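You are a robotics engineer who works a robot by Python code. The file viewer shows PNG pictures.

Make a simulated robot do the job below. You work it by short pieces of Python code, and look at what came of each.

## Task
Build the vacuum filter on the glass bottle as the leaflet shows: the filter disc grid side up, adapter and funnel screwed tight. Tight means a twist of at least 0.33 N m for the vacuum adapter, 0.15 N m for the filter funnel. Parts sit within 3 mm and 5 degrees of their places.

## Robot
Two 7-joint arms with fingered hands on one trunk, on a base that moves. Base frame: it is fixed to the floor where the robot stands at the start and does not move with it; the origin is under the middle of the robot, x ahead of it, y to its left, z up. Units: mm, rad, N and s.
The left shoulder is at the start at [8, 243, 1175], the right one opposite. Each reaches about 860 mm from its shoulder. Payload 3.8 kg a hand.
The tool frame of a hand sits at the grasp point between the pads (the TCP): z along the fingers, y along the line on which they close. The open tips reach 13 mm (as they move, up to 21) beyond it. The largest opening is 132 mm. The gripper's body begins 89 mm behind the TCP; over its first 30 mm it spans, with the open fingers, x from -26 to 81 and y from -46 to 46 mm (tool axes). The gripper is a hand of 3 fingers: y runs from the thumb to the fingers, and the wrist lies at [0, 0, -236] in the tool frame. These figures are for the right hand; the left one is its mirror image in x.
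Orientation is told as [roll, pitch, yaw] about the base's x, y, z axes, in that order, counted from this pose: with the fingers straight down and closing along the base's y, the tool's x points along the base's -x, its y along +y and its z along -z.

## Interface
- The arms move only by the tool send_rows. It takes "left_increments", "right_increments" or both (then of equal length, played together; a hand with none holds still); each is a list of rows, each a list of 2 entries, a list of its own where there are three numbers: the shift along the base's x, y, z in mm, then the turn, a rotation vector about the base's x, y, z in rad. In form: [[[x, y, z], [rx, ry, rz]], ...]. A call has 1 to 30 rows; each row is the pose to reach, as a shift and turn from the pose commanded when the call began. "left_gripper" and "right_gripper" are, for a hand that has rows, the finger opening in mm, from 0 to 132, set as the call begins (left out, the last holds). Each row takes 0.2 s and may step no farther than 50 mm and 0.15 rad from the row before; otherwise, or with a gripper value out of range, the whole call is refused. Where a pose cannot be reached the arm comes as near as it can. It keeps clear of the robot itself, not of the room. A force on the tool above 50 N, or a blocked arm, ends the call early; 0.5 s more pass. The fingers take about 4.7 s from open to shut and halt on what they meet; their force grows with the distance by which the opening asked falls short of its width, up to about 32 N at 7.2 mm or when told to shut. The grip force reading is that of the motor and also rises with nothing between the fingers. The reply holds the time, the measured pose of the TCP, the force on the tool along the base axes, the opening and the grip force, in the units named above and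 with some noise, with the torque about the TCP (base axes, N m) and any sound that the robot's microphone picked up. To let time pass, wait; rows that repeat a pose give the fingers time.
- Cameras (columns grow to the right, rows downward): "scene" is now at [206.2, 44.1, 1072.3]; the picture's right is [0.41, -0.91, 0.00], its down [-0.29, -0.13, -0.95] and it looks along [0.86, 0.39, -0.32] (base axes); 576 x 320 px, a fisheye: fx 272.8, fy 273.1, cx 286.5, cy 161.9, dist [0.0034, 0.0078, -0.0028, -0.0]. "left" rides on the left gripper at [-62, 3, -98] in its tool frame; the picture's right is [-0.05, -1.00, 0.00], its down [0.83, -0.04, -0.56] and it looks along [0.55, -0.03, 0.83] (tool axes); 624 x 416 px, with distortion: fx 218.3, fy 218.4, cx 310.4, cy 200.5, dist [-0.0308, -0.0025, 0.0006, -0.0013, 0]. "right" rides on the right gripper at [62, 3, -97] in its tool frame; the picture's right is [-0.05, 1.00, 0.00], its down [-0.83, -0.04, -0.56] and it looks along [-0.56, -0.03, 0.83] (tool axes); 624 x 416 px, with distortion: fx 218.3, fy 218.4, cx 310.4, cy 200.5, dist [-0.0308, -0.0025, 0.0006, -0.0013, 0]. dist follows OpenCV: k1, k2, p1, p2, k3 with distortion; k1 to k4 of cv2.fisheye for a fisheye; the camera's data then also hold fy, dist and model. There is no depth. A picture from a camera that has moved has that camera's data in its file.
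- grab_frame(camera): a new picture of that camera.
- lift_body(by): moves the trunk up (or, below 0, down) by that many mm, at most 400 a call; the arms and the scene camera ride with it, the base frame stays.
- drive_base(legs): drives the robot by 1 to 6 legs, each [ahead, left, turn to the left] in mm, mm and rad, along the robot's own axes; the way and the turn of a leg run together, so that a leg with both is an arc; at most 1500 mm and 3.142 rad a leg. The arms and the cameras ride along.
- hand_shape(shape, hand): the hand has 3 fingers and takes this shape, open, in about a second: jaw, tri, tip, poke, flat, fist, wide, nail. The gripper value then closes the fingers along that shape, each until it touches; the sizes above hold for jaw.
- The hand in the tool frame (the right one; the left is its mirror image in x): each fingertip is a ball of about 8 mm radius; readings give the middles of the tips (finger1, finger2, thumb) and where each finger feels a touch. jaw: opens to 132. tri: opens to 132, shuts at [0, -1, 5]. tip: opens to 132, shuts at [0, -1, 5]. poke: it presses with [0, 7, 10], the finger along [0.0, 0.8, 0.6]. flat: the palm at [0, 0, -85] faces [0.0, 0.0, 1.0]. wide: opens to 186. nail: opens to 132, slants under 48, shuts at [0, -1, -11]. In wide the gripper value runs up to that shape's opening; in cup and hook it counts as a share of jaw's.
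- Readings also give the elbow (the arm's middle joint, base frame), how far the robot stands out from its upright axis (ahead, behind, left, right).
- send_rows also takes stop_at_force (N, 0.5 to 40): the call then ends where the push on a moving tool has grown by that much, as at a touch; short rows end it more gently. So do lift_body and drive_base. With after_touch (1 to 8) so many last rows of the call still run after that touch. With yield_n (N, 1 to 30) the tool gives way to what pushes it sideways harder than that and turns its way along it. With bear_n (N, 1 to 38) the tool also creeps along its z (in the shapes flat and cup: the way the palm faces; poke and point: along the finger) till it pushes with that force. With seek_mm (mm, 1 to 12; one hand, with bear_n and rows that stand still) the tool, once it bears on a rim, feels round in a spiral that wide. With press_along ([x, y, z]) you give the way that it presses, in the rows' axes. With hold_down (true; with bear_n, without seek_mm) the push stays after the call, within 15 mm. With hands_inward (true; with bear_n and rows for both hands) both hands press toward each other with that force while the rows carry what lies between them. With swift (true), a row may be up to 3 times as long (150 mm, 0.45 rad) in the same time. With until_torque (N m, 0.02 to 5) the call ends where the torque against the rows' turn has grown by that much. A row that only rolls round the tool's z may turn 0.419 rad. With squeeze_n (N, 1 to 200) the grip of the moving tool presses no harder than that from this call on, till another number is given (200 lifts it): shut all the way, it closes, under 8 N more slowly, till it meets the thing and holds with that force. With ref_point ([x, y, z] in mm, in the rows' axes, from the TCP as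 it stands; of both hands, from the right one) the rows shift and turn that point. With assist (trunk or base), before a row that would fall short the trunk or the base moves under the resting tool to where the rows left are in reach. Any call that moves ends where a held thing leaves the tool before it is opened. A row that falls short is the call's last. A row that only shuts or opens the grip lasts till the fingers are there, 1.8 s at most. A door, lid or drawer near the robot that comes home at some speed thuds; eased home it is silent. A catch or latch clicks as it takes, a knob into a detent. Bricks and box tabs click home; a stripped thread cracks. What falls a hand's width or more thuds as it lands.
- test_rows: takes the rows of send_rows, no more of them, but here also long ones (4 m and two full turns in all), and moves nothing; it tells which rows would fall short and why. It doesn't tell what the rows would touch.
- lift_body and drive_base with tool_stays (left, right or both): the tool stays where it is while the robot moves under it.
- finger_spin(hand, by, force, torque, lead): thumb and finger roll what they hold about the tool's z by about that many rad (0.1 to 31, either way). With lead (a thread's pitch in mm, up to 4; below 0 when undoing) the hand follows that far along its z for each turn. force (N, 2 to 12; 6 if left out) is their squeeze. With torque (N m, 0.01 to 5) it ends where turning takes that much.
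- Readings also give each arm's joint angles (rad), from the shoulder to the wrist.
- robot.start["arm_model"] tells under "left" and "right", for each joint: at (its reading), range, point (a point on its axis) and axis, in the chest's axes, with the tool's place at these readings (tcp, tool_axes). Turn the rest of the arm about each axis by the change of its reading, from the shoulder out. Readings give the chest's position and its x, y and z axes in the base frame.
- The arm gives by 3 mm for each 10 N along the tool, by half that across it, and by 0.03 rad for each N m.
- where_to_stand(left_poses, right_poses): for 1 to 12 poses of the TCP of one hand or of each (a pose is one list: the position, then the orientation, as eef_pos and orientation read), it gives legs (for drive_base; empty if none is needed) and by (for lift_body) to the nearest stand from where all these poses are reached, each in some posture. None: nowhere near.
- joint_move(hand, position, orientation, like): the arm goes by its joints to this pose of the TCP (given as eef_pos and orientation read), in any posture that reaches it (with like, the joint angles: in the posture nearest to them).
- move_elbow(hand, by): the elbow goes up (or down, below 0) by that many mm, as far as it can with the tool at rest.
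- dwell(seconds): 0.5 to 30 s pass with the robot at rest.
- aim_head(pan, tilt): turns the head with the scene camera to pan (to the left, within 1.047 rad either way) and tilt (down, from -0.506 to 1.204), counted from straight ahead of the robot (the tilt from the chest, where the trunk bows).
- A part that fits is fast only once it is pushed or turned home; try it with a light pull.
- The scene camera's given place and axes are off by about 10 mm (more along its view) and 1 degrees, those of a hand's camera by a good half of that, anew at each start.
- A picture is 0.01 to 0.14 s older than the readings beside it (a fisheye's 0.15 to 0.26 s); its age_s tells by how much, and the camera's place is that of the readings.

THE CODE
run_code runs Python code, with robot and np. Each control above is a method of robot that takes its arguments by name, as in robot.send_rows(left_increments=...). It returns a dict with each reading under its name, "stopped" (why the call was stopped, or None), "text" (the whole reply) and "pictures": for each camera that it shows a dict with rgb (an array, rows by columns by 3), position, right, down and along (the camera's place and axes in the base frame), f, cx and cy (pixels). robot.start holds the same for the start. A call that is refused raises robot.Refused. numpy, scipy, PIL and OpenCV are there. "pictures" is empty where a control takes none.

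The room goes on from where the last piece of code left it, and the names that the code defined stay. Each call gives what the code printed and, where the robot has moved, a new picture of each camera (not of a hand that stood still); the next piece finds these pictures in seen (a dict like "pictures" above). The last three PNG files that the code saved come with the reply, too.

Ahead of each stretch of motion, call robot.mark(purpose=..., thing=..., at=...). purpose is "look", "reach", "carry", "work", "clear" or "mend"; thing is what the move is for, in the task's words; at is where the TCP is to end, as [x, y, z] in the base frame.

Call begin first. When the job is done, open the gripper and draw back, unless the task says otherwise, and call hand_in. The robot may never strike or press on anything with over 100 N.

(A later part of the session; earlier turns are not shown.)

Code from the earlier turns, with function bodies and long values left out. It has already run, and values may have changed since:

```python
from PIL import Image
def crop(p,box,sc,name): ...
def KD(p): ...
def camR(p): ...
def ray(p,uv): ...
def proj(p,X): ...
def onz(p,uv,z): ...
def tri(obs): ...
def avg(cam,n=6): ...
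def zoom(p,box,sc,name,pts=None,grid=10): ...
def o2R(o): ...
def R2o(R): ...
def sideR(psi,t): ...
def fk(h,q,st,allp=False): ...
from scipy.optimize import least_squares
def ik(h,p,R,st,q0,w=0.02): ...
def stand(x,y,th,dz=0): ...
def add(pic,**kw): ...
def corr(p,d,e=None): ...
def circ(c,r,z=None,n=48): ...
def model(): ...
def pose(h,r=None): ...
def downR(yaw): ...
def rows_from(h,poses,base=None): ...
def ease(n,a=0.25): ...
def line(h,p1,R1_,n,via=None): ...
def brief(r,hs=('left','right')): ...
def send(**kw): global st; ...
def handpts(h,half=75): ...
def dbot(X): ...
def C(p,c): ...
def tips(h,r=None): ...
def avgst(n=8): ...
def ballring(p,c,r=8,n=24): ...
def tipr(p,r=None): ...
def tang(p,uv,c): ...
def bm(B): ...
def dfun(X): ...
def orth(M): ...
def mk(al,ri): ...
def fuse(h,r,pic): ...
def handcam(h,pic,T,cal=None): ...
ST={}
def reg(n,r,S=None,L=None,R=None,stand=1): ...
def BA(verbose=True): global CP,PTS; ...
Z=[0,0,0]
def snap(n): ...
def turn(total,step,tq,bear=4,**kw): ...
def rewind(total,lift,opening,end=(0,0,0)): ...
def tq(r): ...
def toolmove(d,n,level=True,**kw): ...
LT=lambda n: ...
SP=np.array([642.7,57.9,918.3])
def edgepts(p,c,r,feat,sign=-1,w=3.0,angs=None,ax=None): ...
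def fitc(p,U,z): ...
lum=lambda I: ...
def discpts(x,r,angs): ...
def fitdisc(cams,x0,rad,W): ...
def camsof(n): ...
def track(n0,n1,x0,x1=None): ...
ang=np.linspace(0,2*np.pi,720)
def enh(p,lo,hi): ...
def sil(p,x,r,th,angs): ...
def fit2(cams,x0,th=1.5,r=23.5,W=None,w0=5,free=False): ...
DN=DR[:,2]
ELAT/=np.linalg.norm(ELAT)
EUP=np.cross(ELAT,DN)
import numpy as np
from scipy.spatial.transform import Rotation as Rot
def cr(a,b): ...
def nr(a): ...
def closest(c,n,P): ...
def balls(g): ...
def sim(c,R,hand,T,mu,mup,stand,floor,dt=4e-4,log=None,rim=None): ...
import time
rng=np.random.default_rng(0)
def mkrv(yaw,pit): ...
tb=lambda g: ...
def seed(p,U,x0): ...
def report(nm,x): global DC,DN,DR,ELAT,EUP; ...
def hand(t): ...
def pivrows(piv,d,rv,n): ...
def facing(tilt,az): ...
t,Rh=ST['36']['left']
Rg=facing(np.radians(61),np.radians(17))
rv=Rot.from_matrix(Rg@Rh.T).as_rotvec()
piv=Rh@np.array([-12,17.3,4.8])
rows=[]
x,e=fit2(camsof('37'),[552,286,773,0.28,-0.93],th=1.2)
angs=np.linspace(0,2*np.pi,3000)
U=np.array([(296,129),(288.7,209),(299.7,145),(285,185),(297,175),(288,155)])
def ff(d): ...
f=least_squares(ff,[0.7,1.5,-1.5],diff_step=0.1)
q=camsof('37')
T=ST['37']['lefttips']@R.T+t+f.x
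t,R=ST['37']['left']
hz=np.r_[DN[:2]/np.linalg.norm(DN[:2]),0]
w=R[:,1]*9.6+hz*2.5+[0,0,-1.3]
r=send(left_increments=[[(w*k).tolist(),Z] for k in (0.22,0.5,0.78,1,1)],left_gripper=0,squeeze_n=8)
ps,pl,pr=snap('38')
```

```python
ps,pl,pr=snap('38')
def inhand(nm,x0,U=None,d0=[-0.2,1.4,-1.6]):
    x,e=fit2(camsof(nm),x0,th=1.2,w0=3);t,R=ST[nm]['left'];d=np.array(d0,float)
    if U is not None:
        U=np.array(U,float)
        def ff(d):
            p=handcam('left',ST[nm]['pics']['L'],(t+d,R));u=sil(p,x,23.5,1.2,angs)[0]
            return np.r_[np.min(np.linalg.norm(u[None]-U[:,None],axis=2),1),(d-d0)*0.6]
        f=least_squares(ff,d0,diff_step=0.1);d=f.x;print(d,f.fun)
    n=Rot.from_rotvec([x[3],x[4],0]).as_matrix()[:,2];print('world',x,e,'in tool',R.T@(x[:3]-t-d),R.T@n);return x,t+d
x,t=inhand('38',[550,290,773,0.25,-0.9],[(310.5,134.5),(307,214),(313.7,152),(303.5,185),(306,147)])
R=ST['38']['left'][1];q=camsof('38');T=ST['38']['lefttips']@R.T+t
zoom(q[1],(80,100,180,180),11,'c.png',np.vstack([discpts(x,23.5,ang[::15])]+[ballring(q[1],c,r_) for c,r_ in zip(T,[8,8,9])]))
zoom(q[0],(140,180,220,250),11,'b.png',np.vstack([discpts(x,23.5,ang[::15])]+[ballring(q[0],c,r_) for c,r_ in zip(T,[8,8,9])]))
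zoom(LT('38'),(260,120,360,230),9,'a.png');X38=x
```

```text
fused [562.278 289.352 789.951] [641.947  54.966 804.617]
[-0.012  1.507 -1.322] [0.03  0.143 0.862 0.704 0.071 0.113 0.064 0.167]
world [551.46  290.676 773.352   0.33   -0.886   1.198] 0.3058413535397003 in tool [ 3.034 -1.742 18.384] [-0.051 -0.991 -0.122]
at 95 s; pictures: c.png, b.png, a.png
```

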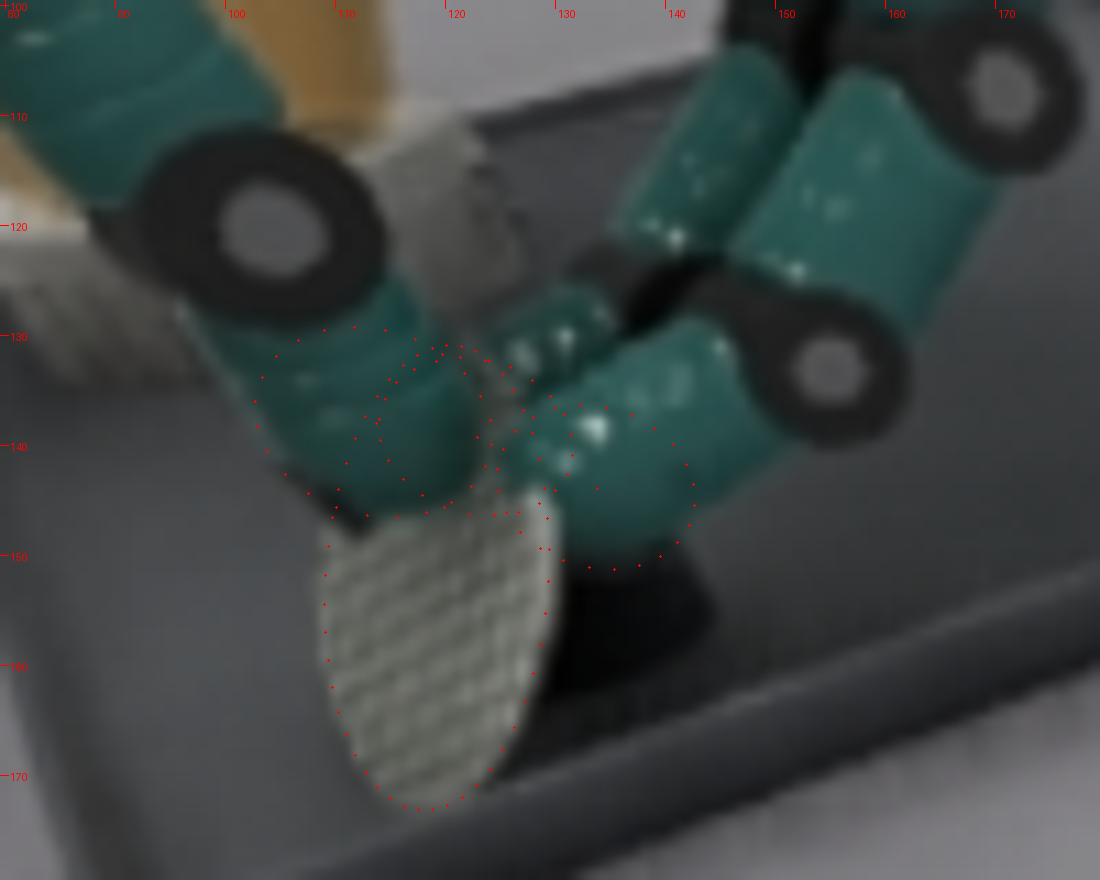

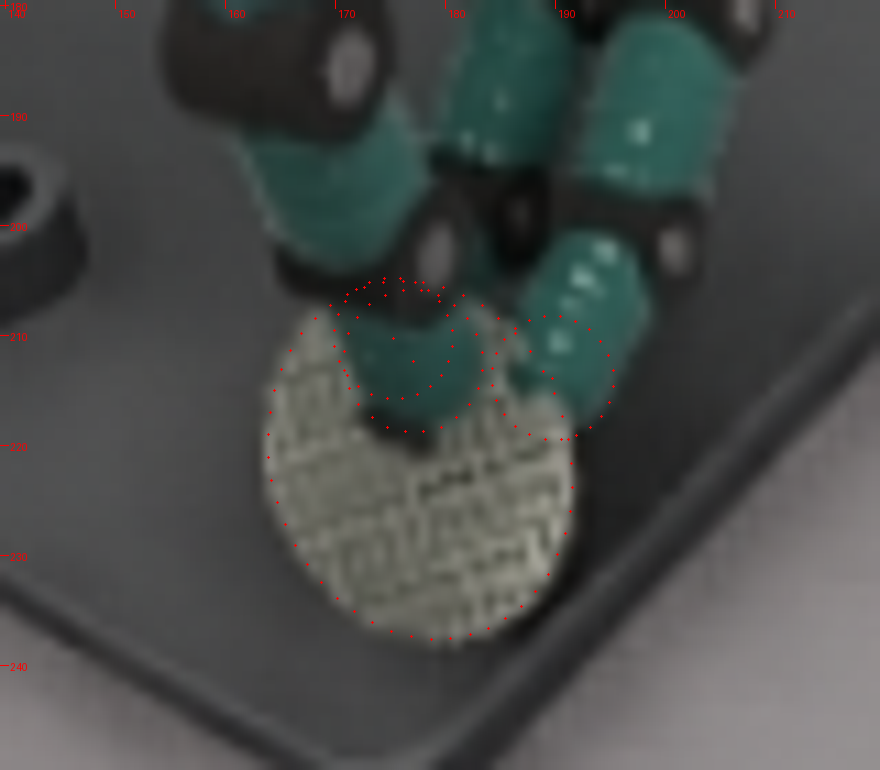

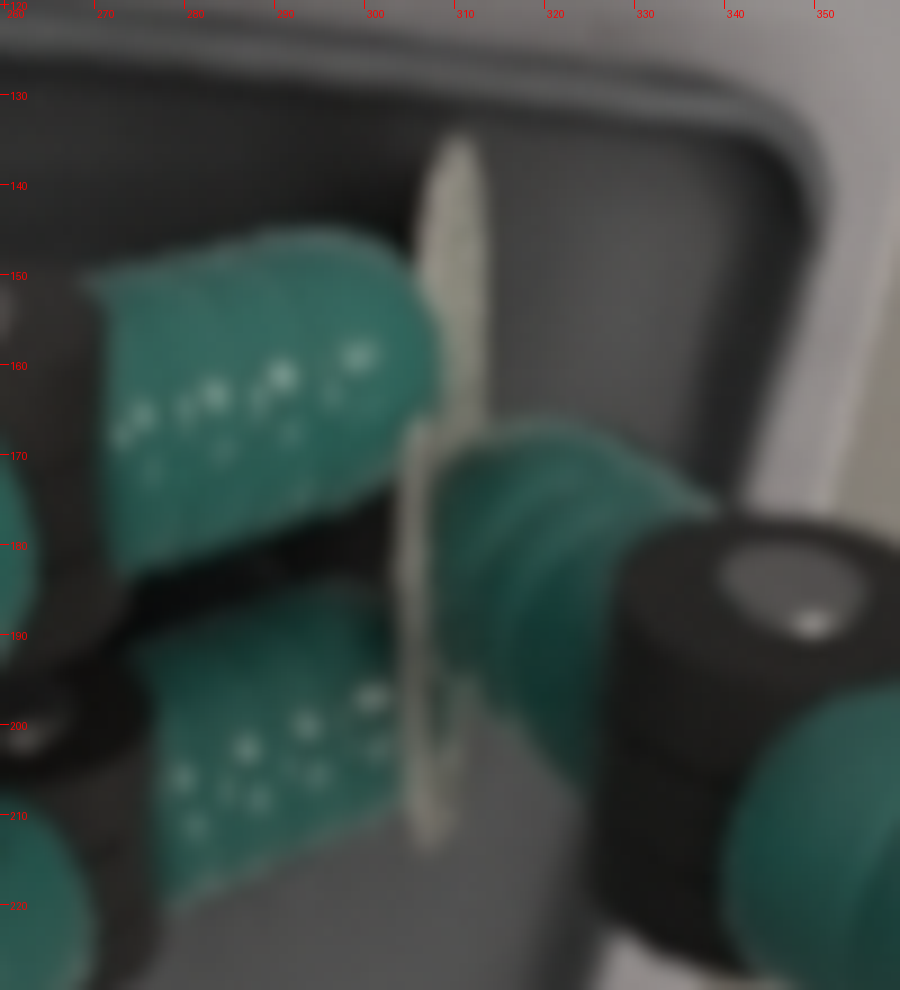

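```python
def backtool(p,uv,t,R,xt):
    d=R.T@ray(p,uv);o=R.T@(p['position']-t);return o+d*(xt-o[0])/d[0]
print('closed: finger DIP',backtool(q[1],(155,133),t,R,-21),'PIP',backtool(q[1],(170.7,107.5),t,R,-22),'thumb',backtool(q[1],(104.3,120.5),t,R,-10))
r=send(left_increments=[[[-1,0,3],Z],[[-1,0,8],Z],[[-1,0,12],Z]]);brief(r,('left',))
ps,pl,pr=snap('39')
st=robot.dwell(seconds=1.0);brief(st,('left',))
ps,pl,pr=snap('40')
im=Image.new('RGB',(1500,1000))
for i,nm in enumerate(('38','39','40')):
    zoom(LT(nm),(285,125,335,225),10,'t.png');im.paste(Image.open('t.png'),(500*i,0))
import os;os.remove('t.png');im.save('a.png');zoom(pr,(60,90,200,190),9,'c.png')
```

```text
closed: finger DIP [-21.     23.654  -9.969] PIP [-22.     38.094 -40.92 ] thumb [-10.    -18.314 -14.811]
stopped: None t 96.3
   left_eef_pos: [561.7, 289.5, 802.5]
   left_orientation: [-0.503, -0.004, -1.274]
   left_wrist_force: [0.4, 0.6, -0.5]
   left_torque: [0.01, 0.0, -0.01]
   left_finger_gap: 0.2
   left_grip_force: 7.6
   left_fingertips: [[-12.4, 6.8, 5.5], [11.8, 5.0, 5.0], [0.2, -7.3, 2.9]]
   left_touch: [[-11.8, 0.8, 4.4], [11.0, -0.9, 5.5], [-0.2, -1.0, 3.9]]
   left_joint angles: [1.087, 1.197, -1.267, 1.58, -1.319, 1.501, -2.302]
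   left joints allow a turn about the tool's z of: [0.698, -5.411]
fused [560.615 289.475 802.123] [642.009  54.96  804.659]
stopped: None t 97.3
   left_eef_pos: [561.8, 289.6, 802.8]
   left_orientation: [-0.503, -0.004, -1.274]
   left_wrist_force: [-0.2, -0.8, -0.1]
   left_mean force: [0.32, -0.09, -0.34]
   left_torque: [-0.01, 0.02, 0.02]
   left_finger_gap: 0.2
   left_grip_force: 7.6
   left_fingertips: [[-12.4, 6.8, 5.5], [11.8, 5.0, 5.0], [0.2, -7.3, 2.9]]
   left_touch: [[-12.8, 0.1, 4.2], [11.0, -1.1, 4.3], [-0.5, -0.8, 3.8]]
   left_joint angles: [1.089, 1.199, -1.265, 1.58, -1.319, 1.503, -2.302]
fused [560.871 289.684 802.597] [641.957  54.979 804.639]
at 97 s; pictures: scene, left, a.png, c.png
```

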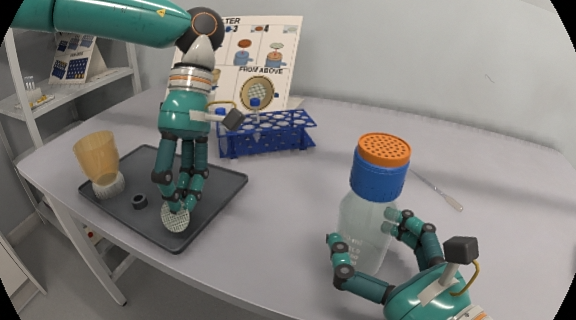

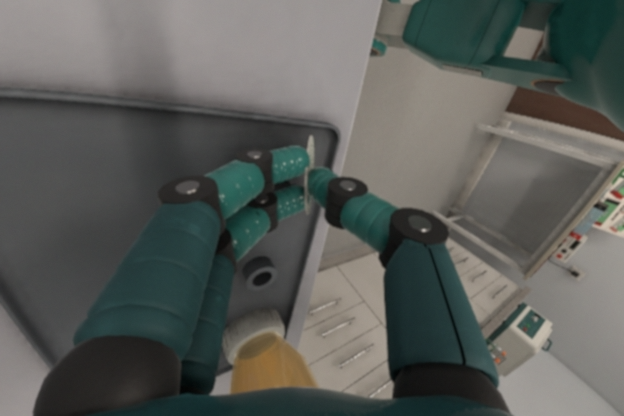

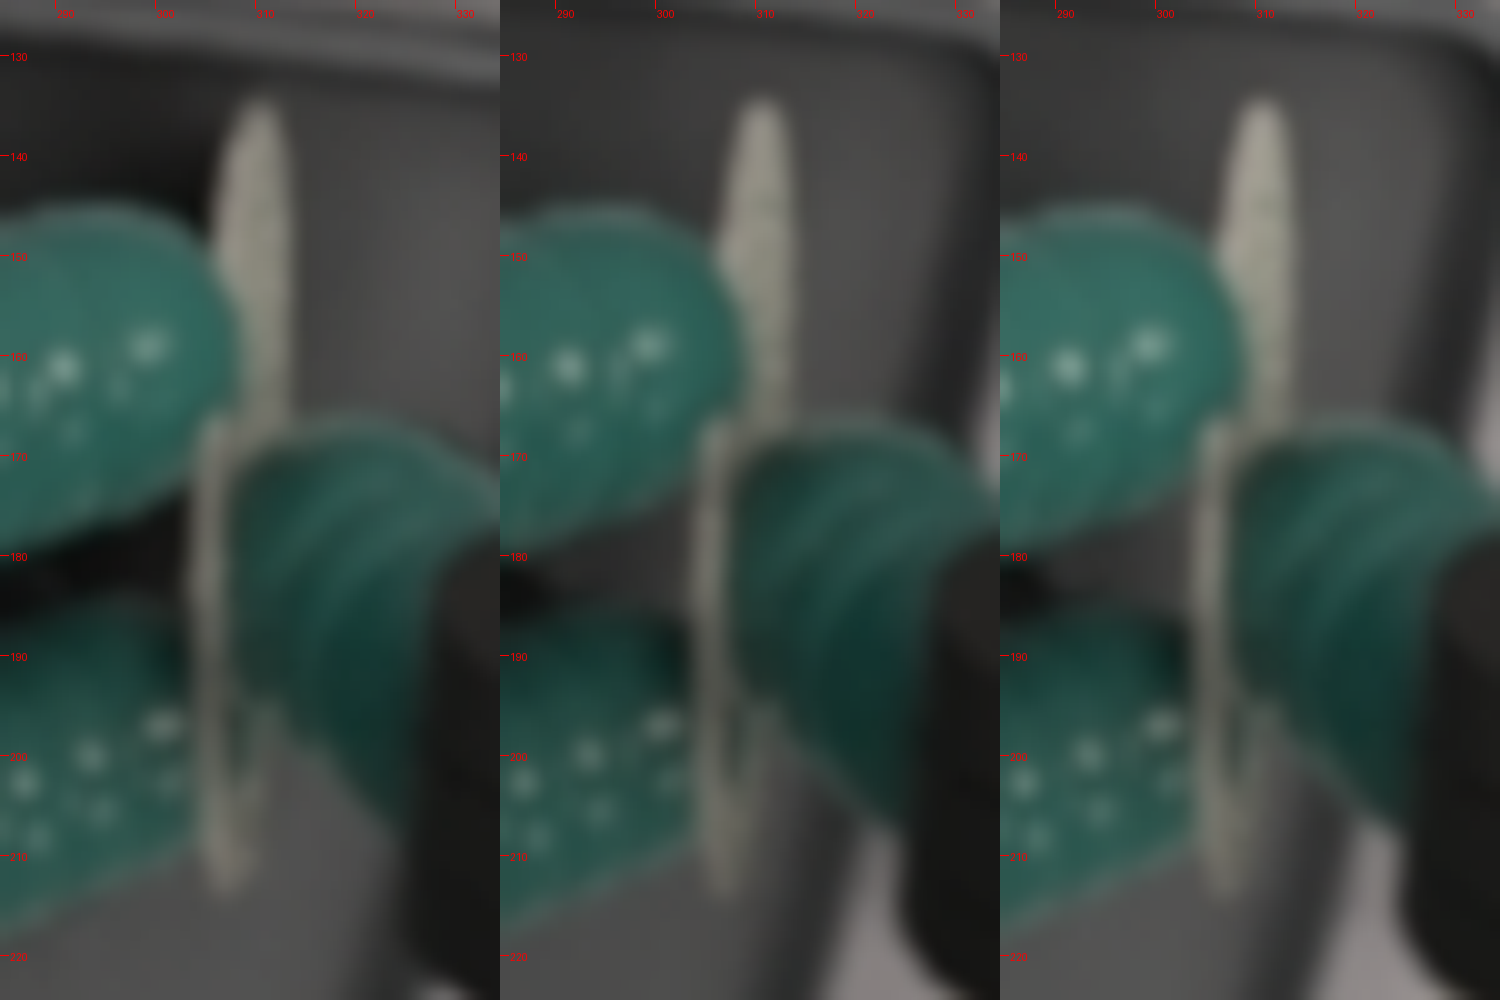

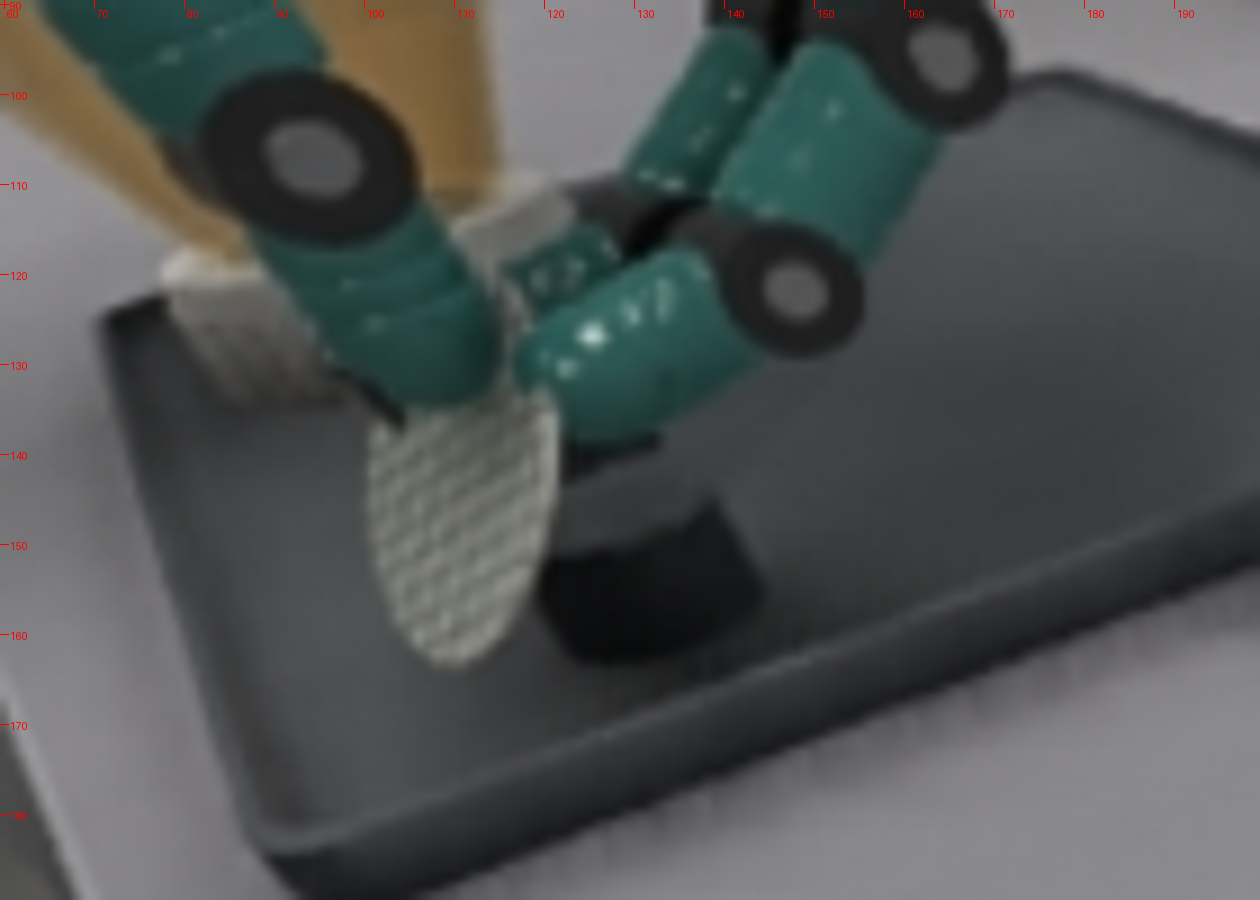

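```python
xx,tt_=inhand('40',X38[:5]+[-1,0,12.5,0,0],[(310.5,134.3),(307,214),(313.7,152),(303.5,185),(306,147)])
R=ST['40']['left'][1];CH=R.T@(xx[:3]-tt_);NH=R.T@Rot.from_rotvec([xx[3],xx[4],0]).as_matrix()[:,2]
def sim2(c,R,hand,T,mu,mup,dt=4e-4):
    N=len(c);v=np.zeros((N,3));w=np.zeros((N,3));K=3+6+1+6;S=np.zeros((N,K,3));a=np.linspace(0,2*np.pi,72,endpoint=False);ring=np.c_[np.cos(a),np.sin(a),0*a];I=np.arange(N)
    rimp=np.repeat((25.4*ring+[0,0,1.2])[None],N,0);kk=np.array([2e5]*10+[3e4]*6);MU=np.c_[np.repeat(mu[:,None],10,1),np.repeat(mup[:,None],6,1)];sub=25
    for i in range(int(T/dt)):
        if i%sub==0: B0=hand(i*dt)[:,:6];VB=(hand((i+sub)*dt)[:,:6]-B0)/(sub*dt)
        Bc=B0+VB*(i%sub)*dt;n=R[:,:,2];P=np.zeros((N,K,3));Nn=np.zeros((N,K,3));D=np.zeros((N,K))
        dn=n*n[:,2:3]-[1e-7,0,1];dn/=nr(dn)[:,None];la=cr(n,dn)
        for j,(p,q) in enumerate([(1,0),(-.5,.866),(-.5,-.866)]):
            P[:,j]=c+23*(p*dn+q*la);Nn[:,j,2]=1;D[:,j]=.5-P[:,j,2]
        E=c[:,None]+23*(ring[None,:,:1]*R[:,None,:,0]+ring[None,:,1:2]*R[:,None,:,1]);r=np.hypot(E[...,0],E[...,1]);ro=(r-np.clip(r,24.8,26))/r
        d=np.stack([E[...,0]*ro,E[...,1]*ro,np.maximum(E[...,2]-1.7,0)+1e-9],-1);l=nr(d)
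        for s_ in range(6):
            j=l[:,12*s_:12*s_+12].argmin(1)+12*s_;P[:,3+s_]=E[I,j];Nn[:,3+s_]=d[I,j]/l[I,j][:,None];D[:,3+s_]=.8-l[I,j]
        Q=closest(c,n,rimp);d=Q-rimp;l=nr(d);j=l.argmin(1);P[:,9]=Q[I,j];Nn[:,9]=d[I,j]/l[I,j][:,None];D[:,9]=1.3-l[I,j]
        Q=closest(c,n,Bc);d=Q-Bc;l=nr(d);P[:,10:]=Q;Nn[:,10:]=d/l[...,None];D[:,10:]=8.5-l
        rr=P-c[:,None];V=v[:,None]+cr(w[:,None],rr);V[:,10:]-=VB;vn=(V*Nn).sum(-1);vt=V-vn[...,None]*Nn;on=D>0
        Fn=np.where(on,np.maximum(kk*np.minimum(D,.6)-110*vn,0),0)
        S=(S+vt*dt)*on[...,None];S-=(S*Nn).sum(-1)[...,None]*Nn;sc=np.minimum(1,MU*Fn/np.maximum(nr(1e5*S),1e-9));S*=sc[...,None]
        Ft=-1e5*S-70*vt;Ft*=np.minimum(1,MU*Fn/np.maximum(nr(Ft),1e-9))[...,None]
        F=Fn[...,None]*Nn+Ft;v=v+(F.sum(1)+[0,0,-9810])*dt;M=cr(rr,F).sum(1);J=138.
        L=J*(w+(w*n).sum(-1)[:,None]*n);M=M-cr(w,L)-3*L;w=w+dt*(M-.5*(M*n).sum(-1)[:,None]*n)/J
        c=c+v*dt;R=Rot.from_rotvec(w*dt).as_matrix()@R
    return c,R[:,:,2]
def layR(tilt,az):
    # az: direction from the foot toward the hand
    ey=-NH/np.linalg.norm(NH);ex=np.array([1.,0,0]);ex-=ey*(ex@ey);ex/=np.linalg.norm(ex)
    return facing(tilt,az)@np.stack([ex,ey,np.cross(ex,ey)],1).T
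th_=np.radians(42);Fd=facing(th_,0);Rl=layR(th_,0);Rd=np.stack([Fd[:,0],Fd[:,2],-Fd[:,1]],1);print(np.linalg.det(Rd))
cands=[(-23.2,24,-1,1.4),(-22,24,-1,1.4),(-23.2,24,-1,0.6),(-22,24,-1,0.6),(-23.2,22,6,1.0),(-22,22,6,1.0)];m=16;N=m*len(cands)
A_=np.repeat(cands,m,0);foot=np.c_[A_[:,0]+abs(rng.normal(0,.4,N)),rng.normal(0,.5,N),np.full(N,.7)];c0=foot-23*Fd[:,2]
b0=balls(np.zeros(1))[0];p0=c0-Rl@np.array([CH[0],0,CH[2]]);p0=p0+Fd[:,1]*(8.5-(((p0[0]+b0[[0,3]]@Rl.T)-c0[0])@Fd[:,1]).min())
def hand(t):
    g=np.full(N,min(12,25*t));u=np.clip((t-.5)/A_[:,3],0,1);return (p0+np.c_[A_[:,1]*u,0*u,A_[:,2]*u])[:,None]+balls(g)@Rl.T
print(hand(0)[0,[0,3]],hand(.5)[0,[0,3]],hand(5)[0,[0,3]])
c,n=sim2(c0,np.repeat(Rd[None],N,0),hand,2.3,rng.uniform(.3,.9,N),rng.uniform(.6,1.5,N))
for i,cd in enumerate(cands):
    sl=slice(i*m,(i+1)*m);print(cd,'x',np.sort(c[sl,0]).round(1),'|y|max',abs(c[sl,1]).max().round(1),'flat',(n[sl,2]>0.9998).mean())
```

```text
[-0.181  1.624 -1.011] [0.094 0.207 0.706 0.696 0.155 0.012 0.134 0.353]
world [550.336 290.889 786.751   0.325  -0.892   1.193] 0.24625280137471073 in tool [ 2.682 -1.638 17.821] [-0.044 -0.992 -0.119]
1.0000000000000002
[[ 10.157 -15.253  18.928]
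 [ 10.869   8.724  18.138]] [[ 14.67  -15.517  14.983]
 [ 15.382   8.46   14.193]] [[ 38.67  -15.517  13.983]
 [ 39.382   8.46   13.193]]
(-23.2, 24, -1, 1.4) x [-1.  -0.7 -0.4 -0.3 -0.2 -0.2 -0.1 -0.1  0.2 20.1 21.  21.2 21.2 21.3
 21.4 21.6] |y|max 1.0 flat 0.5625
(-22, 24, -1, 1.4) x [-1.  -0.3  0.2  0.6  0.6  0.7  0.8  1.7 20.3 21.1 21.8 22.3 22.4 22.5
 22.5 22.6] |y|max 1.6 flat 0.4375
(-23.2, 24, -1, 0.6) x [-0.9 -0.9 -0.7 -0.7 -0.6 -0.6 -0.4 -0.3  0.4 19.8 20.3 20.7 20.8 20.8
 20.8 20.9] |y|max 0.8 flat 0.5625
(-22, 24, -1, 0.6) x [-0.3 -0.  -0.   0.2  0.2  0.3  0.3  0.5  0.9  0.9 21.5 21.7 21.7 21.8
 22.2 22.5] |y|max 1.2 flat 0.625
(-23.2, 22, 6, 1.0) x [-0.9 -0.8 -0.8 -0.6 -0.6 -0.5 -0.5 -0.2 -0.1 10.2 18.4 20.1 20.6 20.8
 20.9 21.3] |y|max 1.3 flat 0.5625
(-22, 22, 6, 1.0) x [-0.9 -0.   0.1  0.1  0.4  0.6  0.6  0.6  4.1 15.6 16.5 19.4 21.8 22.2
 22.2 22.3] |y|max 0.9 flat 0.5
at 97 s; pictures: none, as the robot has not moved
```

```python
cands=[(42,46,53.5,-23),(50,46,53.5,-23),(50,48,53.5,-23),(50,48,53.5,-21.8),(56,47,53.5,-23),(56,49,53.5,-23),(50,49.5,53.5,-23),(50,49.5,53.5,-21.8)];m=16;N=m*len(cands)
A_=np.repeat(cands,m,0);FD=np.array([facing(np.radians(a),0) for a in A_[:,0]]);RL=np.array([layR(np.radians(a),0) for a in A_[:,0]]);RD=np.stack([FD[:,:,0],FD[:,:,2],-FD[:,:,1]],2)
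foot=np.c_[A_[:,3]+abs(rng.normal(0,.4,N)),rng.normal(0,.5,N),np.full(N,.7)];c0=foot-23*FD[:,:,2]
p0=c0-RL@np.array([CH[0],0,CH[2]]);bb=np.einsum('nij,kj->nki',RL,b0[[0,3]]);p0=p0+FD[:,:,1]*(8.5-np.einsum('nki,ni->nk',p0[:,None]+bb-c0[:,None],FD[:,:,1]).min(1))[:,None]
mid=p0+bb.mean(1)-foot;rho0=np.hypot(mid[:,0],mid[:,2]);ph0=np.arctan2(mid[:,2],mid[:,0]);print(rho0[::m],np.degrees(ph0[::m]))
ph1=np.radians(A_[:,0])-np.arcsin(8.5/A_[:,1]);err=rng.normal(0,0.8,(N,3))
def hand(t):
    u=np.clip((t-.2)/.5,0,1);w=np.clip((t-.7)/1.0,0,1)
    rho=rho0+(A_[:,1]-rho0)*u+(A_[:,2]-A_[:,1])*w+np.clip((t-1.7)/.3,0,1)*8;ph=ph0+(ph1-ph0)*u+(np.radians(15)-ph1)*w
    return (p0+err*u+np.c_[rho*np.cos(ph)-mid[:,0],0*rho,rho*np.sin(ph)-mid[:,2]])[:,None]+np.einsum('nij,kj->nki',RL,b0)
c,n=sim2(c0,RD,hand,2.4,rng.uniform(.3,.9,N),rng.uniform(.6,1.5,N))
for i,cd in enumerate(cands):
    sl=slice(i*m,(i+1)*m);print(cd,'x',np.sort(c[sl,0]).round(1).tolist(),'y',c[sl,1].min().round(1),c[sl,1].max().round(1),'flat',(n[sl,2]>0.9998).mean())
```

```text
[37.777 37.777 37.777 37.777 37.777 37.777 37.777 37.777] [28.168 36.168 36.168 36.168 42.168 42.168 36.168 36.168]
(42, 46, 53.5, -23) x [-0.8, -0.2, -0.1, -0.1, -0.1, 0.0, 0.1, 0.1, 0.1, 0.2, 0.2, 0.2, 0.3, 0.4, 0.6, 17.3] y -0.8 0.9 flat 0.9375
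(50, 46, 53.5, -23) x [-1.0, -0.9, -0.8, -0.8, -0.8, -0.6, -0.2, -0.2, -0.1, -0.1, -0.1, -0.1, 0.2, 0.2, 0.4, 0.5] y -1.0 0.9 flat 1.0
(50, 48, 53.5, -23) x [-2.8, -0.8, -0.8, -0.8, -0.6, -0.6, -0.5, -0.4, -0.2, -0.1, -0.0, 0.0, 0.1, 0.2, 0.2, 0.4] y -0.9 0.7 flat 0.9375
(50, 48, 53.5, -21.8) x [-0.9, -0.8, -0.7, -0.6, -0.3, 0.0, 0.1, 0.3, 0.4, 0.4, 0.4, 0.4, 0.6, 0.8, 0.9, 1.1] y -0.7 1.6 flat 0.9375
(56, 47, 53.5, -23) x [-0.9, -0.9, -0.7, -0.7, -0.5, -0.4, -0.3, -0.2, -0.2, -0.1, 0.0, 0.1, 0.2, 0.3, 0.3, 0.3] y -0.9 1.0 flat 1.0
(56, 49, 53.5, -23) x [-1.7, -1.6, -1.2, -1.0, -0.7, -0.5, -0.5, -0.2, 0.0, 0.0, 0.0, 0.1, 0.2, 0.3, 0.7, 1.0] y -0.9 1.9 flat 0.8125
(50, 49.5, 53.5, -23) x [-1.0, -0.9, -0.8, -0.8, -0.6, -0.5, -0.4, -0.3, 0.0, 0.0, 0.0, 0.0, 0.3, 0.4, 0.5, 0.8] y -0.5 0.9 flat 1.0
(50, 49.5, 53.5, -21.8) x [-1.9, -0.9, -0.7, -0.7, -0.6, -0.6, -0.2, -0.1, 0.3, 0.4, 0.6, 1.0, 1.0, 1.0, 1.1, 1.2] y -0.9 2.2 flat 0.6875
at 97 s; pictures: none, as the robot has not moved
```

```python
TIL=np.radians(50);AZ=np.radians(100);Fd=facing(TIL,AZ);Rl=layR(TIL,AZ);OUT=np.array([np.cos(AZ),np.sin(AZ),0])
foot=SP-22.7*OUT+[0,0,0.6];PLACE=foot-23.2*Fd[:,2]-Rl@CH;print(PLACE,R2o(Rl))
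robot.mark(purpose='carry',thing='filter disc',at=PLACE.tolist())
P=line('left',PLACE+[0,0,12],Rl,18,via=[[561,289,910],[580,250,990],[635,90,1020],PLACE+[0,0,60]])
print(np.array([p+R@[3,-4,41] for p,R in P]).round().tolist())
rows=rows_from('left',P);t=robot.test_rows(left_increments=rows)['text'];print(t)
if t.startswith('every'):
    r=send(left_increments=rows);brief(r,('left',))
    ps,pl,pr=snap('41')
    t,R=ST['41']['left']
    def heldpts(t,R,n=48):
        a=np.linspace(0,2*np.pi,n,endpoint=False);ex=np.cross(NH,[0,0,1]);ex/=np.linalg.norm(ex);return (CH+23.5*(np.outer(np.cos(a),ex)+np.outer(np.sin(a),np.cross(NH,ex))))@R.T+t
    M=np.vstack([heldpts(t,R),circ(SP,26.3,920.3),SP])
    zoom(pl,(220,70,400,240),6,'a.png',M);zoom(ps,(320,60,450,200),8,'b.png',M)
```

```text
[644.754  61.555 950.77 ] [-0.578 -0.028  0.141]
[[539.0, 285.0, 772.0], [539.0, 284.0, 781.0], [540.0, 282.0, 797.0], [541.0, 276.0, 818.0], [545.0, 267.0, 845.0], [551.0, 253.0, 870.0], [558.0, 235.0, 892.0], [567.0, 215.0, 912.0], [577.0, 192.0, 929.0], [587.0, 167.0, 942.0], [598.0, 142.0, 953.0], [609.0, 116.0, 962.0], [621.0, 89.0, 966.0], [633.0, 62.0, 965.0], [641.0, 44.0, 956.0], [645.0, 37.0, 943.0], [646.0, 36.0, 934.0], [646.0, 36.0, 931.0]]
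every row is in reach
left fingertips at the last pose, as now bent (base frame): [[656.0, 66.0, 955.0], [633.0, 61.0, 955.0], [646.0, 53.0, 964.0]]
stopped: None t 101.1
   left_eef_pos: [645.8, 60.3, 963.1]
   left_orientation: [-0.583, -0.026, 0.145]
   left_wrist_force: [0.2, -0.8, -0.3]
   left_torque: [-0.03, -0.02, 0.01]
   left_finger_gap: 0.2
   left_grip_force: 8.2
   left_fingertips: [[-11.9, 6.1, 4.6], [11.8, 5.0, 5.0], [0.2, -7.3, 2.9]]
   left_touch: [[-12.2, 0.2, 3.7], [11.0, -0.8, 5.3], [0.8, -0.2, 3.1]]
   left_joint angles: [1.391, 1.197, -1.227, 2.011, -1.403, 0.906, -0.396]
   left joints allow a turn about the tool's z of: [2.618, -3.491]
fused [644.317  60.084 962.406] [642.276  54.963 804.637]
at 101 s; pictures: scene, left, a.png, b.png
```

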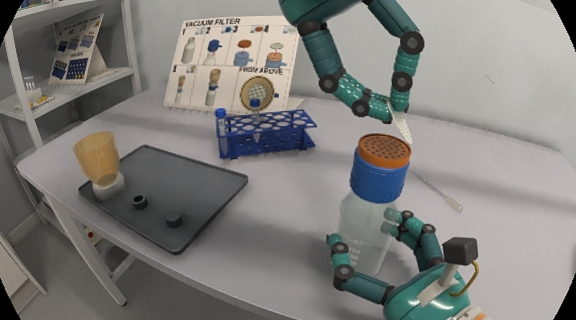

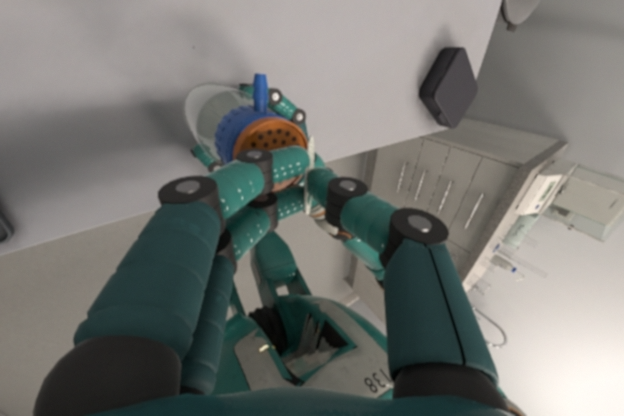

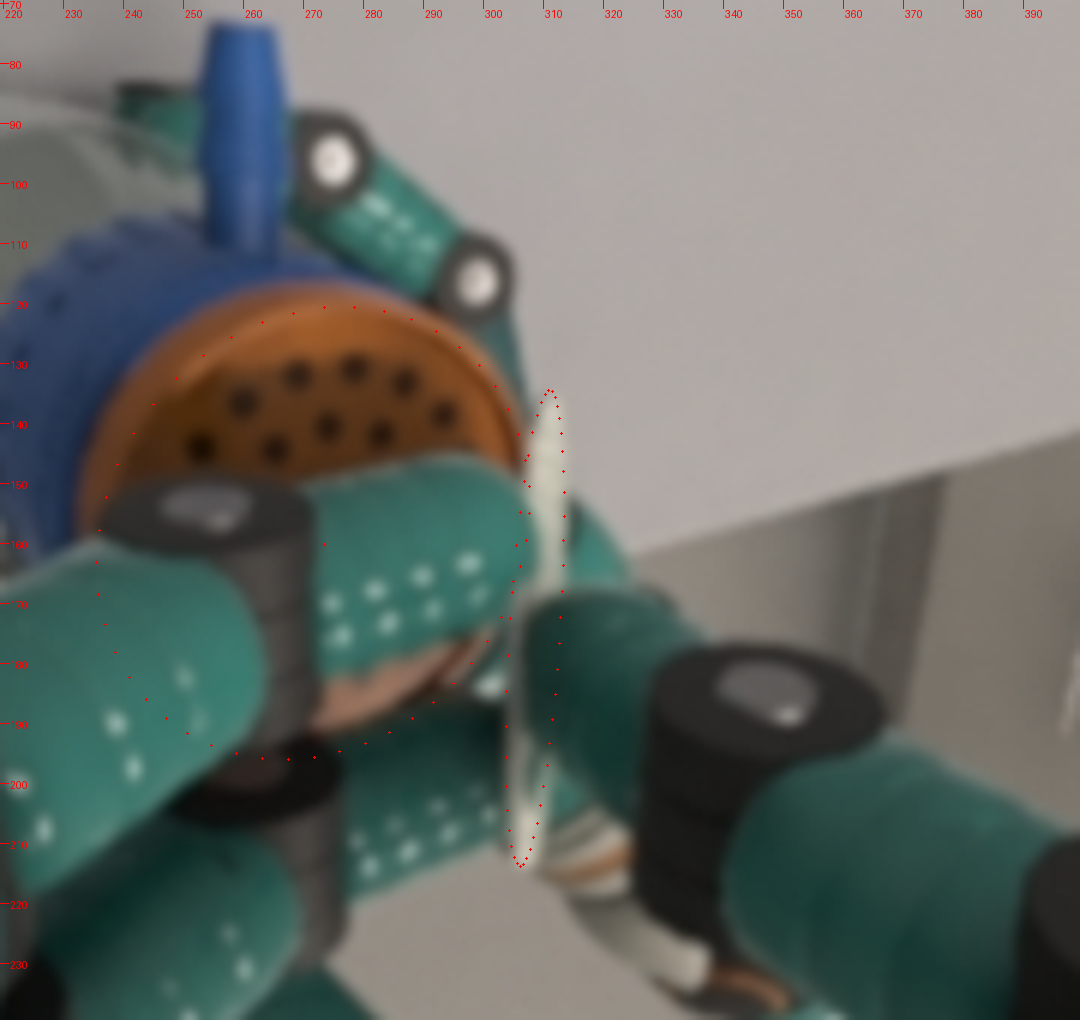

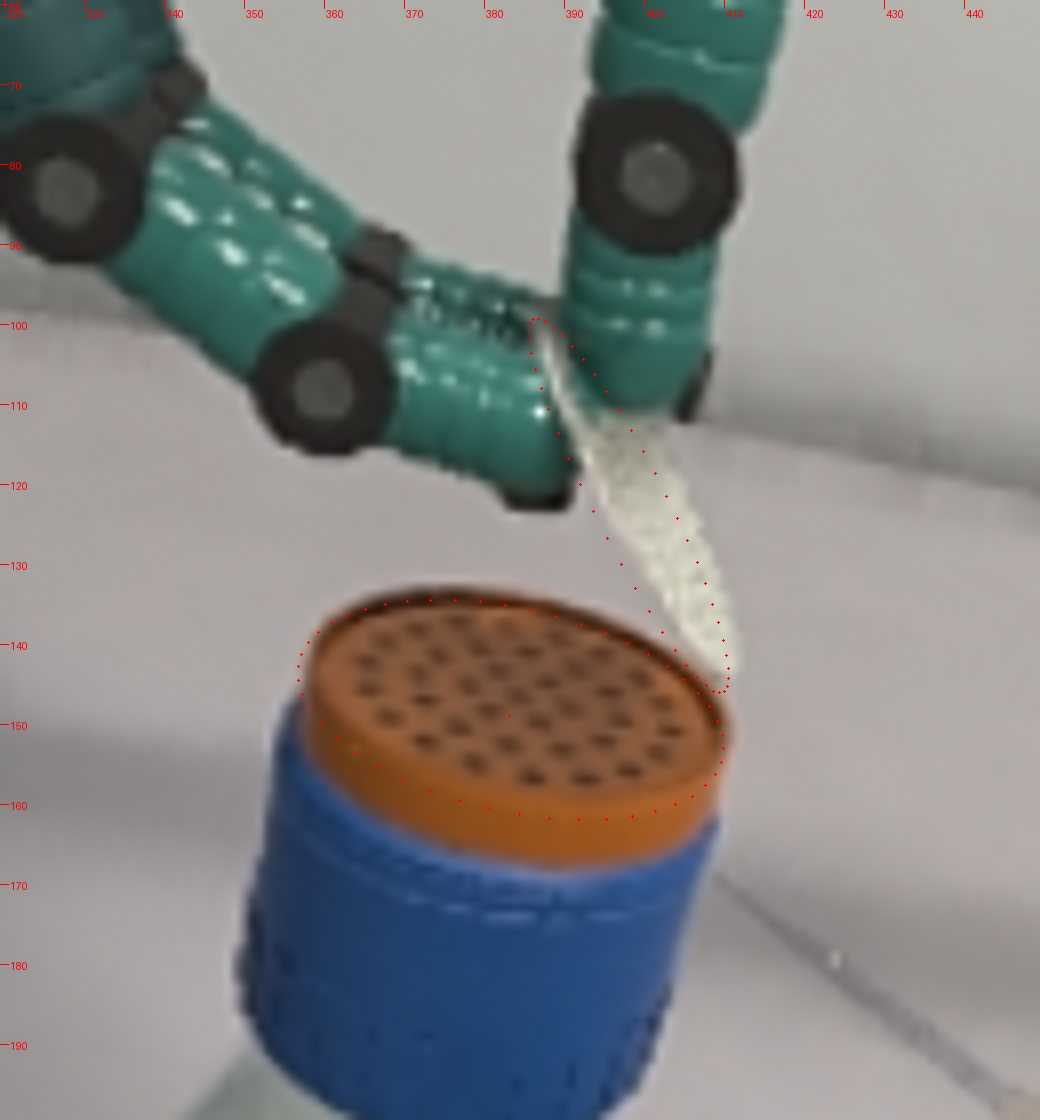

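```python
import inspect
ps,pl,pr=snap('42')
t,R=ST['42']['left']
hp=heldpts(t,R)
pts=np.vstack([hp,circ(SP,26.3,920.3),circ(SP,24.5,920.3)])
zoom(ps,(340,55,440,135),10,'a.png',pts)
u=np.array(proj(pl,pts)).reshape(-1,2);print(u.min(0),u.max(0))
b=(int(u[:,0].min()-25),int(u[:,1].min()-25),int(u[:,0].max()+25),int(u[:,1].max()+25))
zoom(pl,b,6,'b.png',pts)
zoom(pl,b,6,'c.png')
foot=hp[np.argmin(hp[:,2])];print('foot',foot,foot-SP, 'OUT',OUT, 'Fd',Fd,'Rl',Rl)
print(balls(0),balls(20))
```

```text
fused [644.317  60.084 962.406] [642.276  54.963 804.637]
[235.646 120.76 ] [313.531 213.84 ]
foot [646.394  33.729 930.454] [  3.694 -24.171  12.154] OUT [-0.174  0.985  0.   ] Fd [[-0.985 -0.133  0.112]
 [-0.174  0.754 -0.633]
 [ 0.    -0.643 -0.766]] Rl [[-0.99  -0.102  0.1  ]
 [-0.14   0.831 -0.538]
 [-0.028 -0.546 -0.837]]
[[-12.   -12.   -12.    12.    12.    12.     0.     0.     0.  ]
 [  8.    12.32  16.64   8.    12.32  16.64  -9.   -11.7  -14.4 ]
 [  5.     0.86  -3.28   5.     0.86  -3.28   4.    -1.34  -6.68]] [[-12.   -12.   -12.    12.    12.    12.     0.     0.     0.  ]
 [ 18.    22.32  26.64  18.    22.32  26.64 -19.   -21.7  -24.4 ]
 [  5.     0.86  -3.28   5.     0.86  -3.28   4.    -1.34  -6.68]]
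at 101 s; pictures: a.png, b.png, c.png
```

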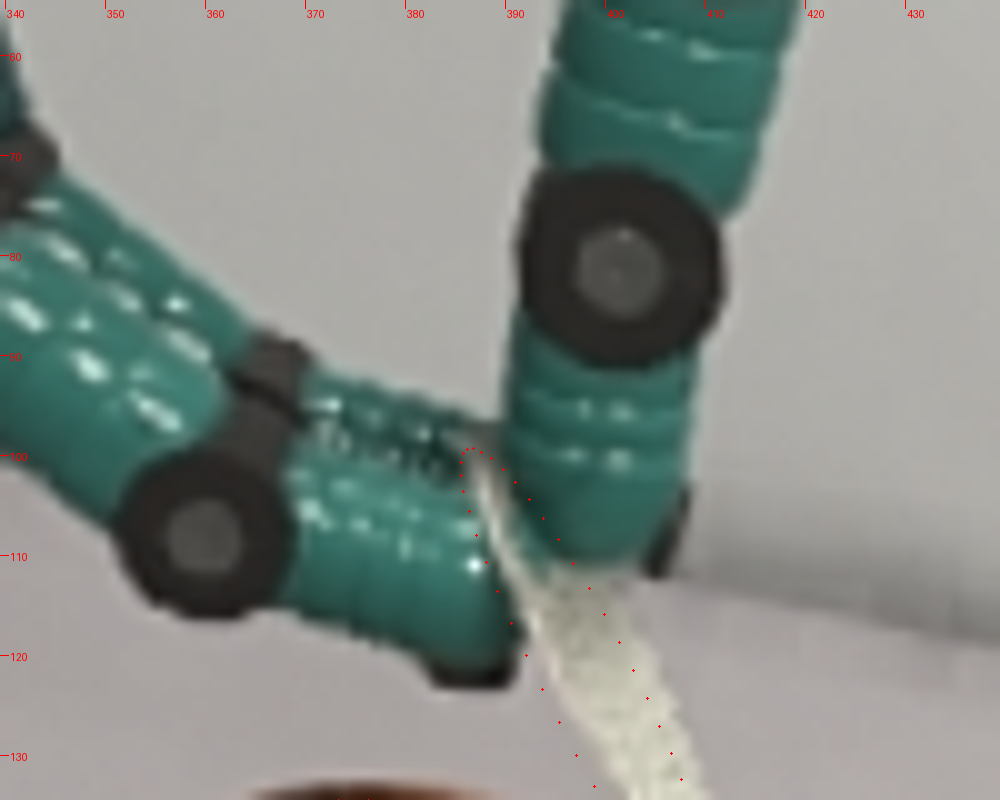

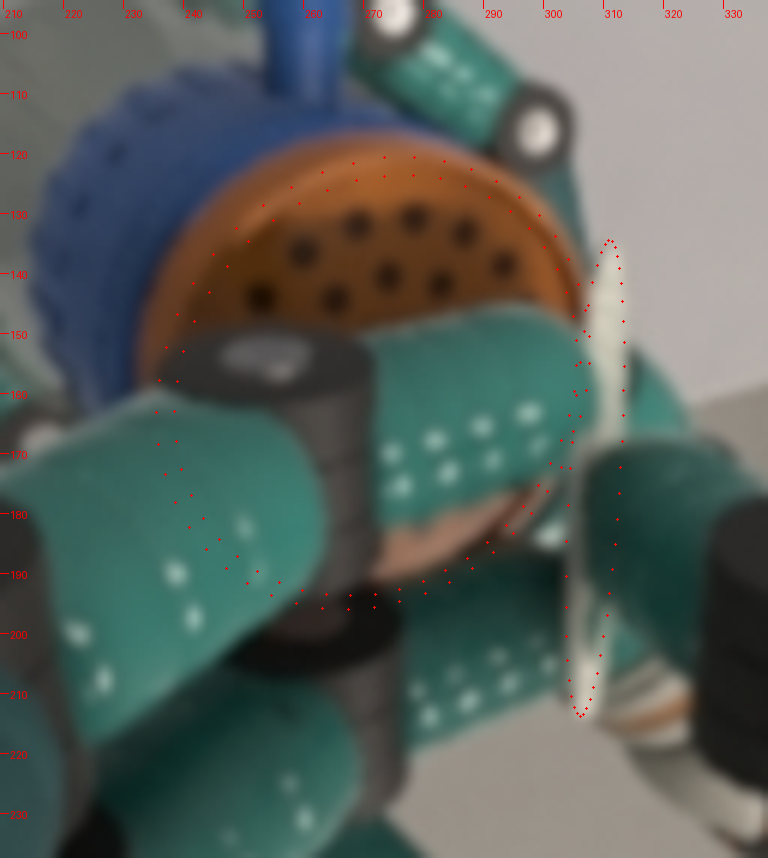

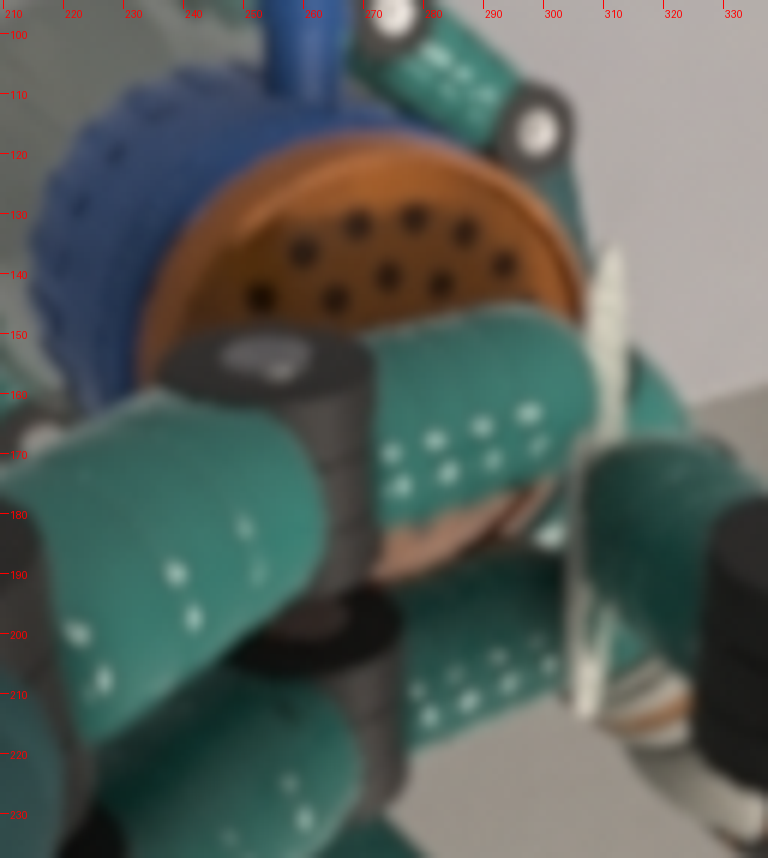

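```python
zoom(ps,(350,95,430,165),12,'a.png',pts)
zoom(ps,(350,95,430,165),12,'b.png')
```

```text
at 101 s; pictures: a.png, b.png
```

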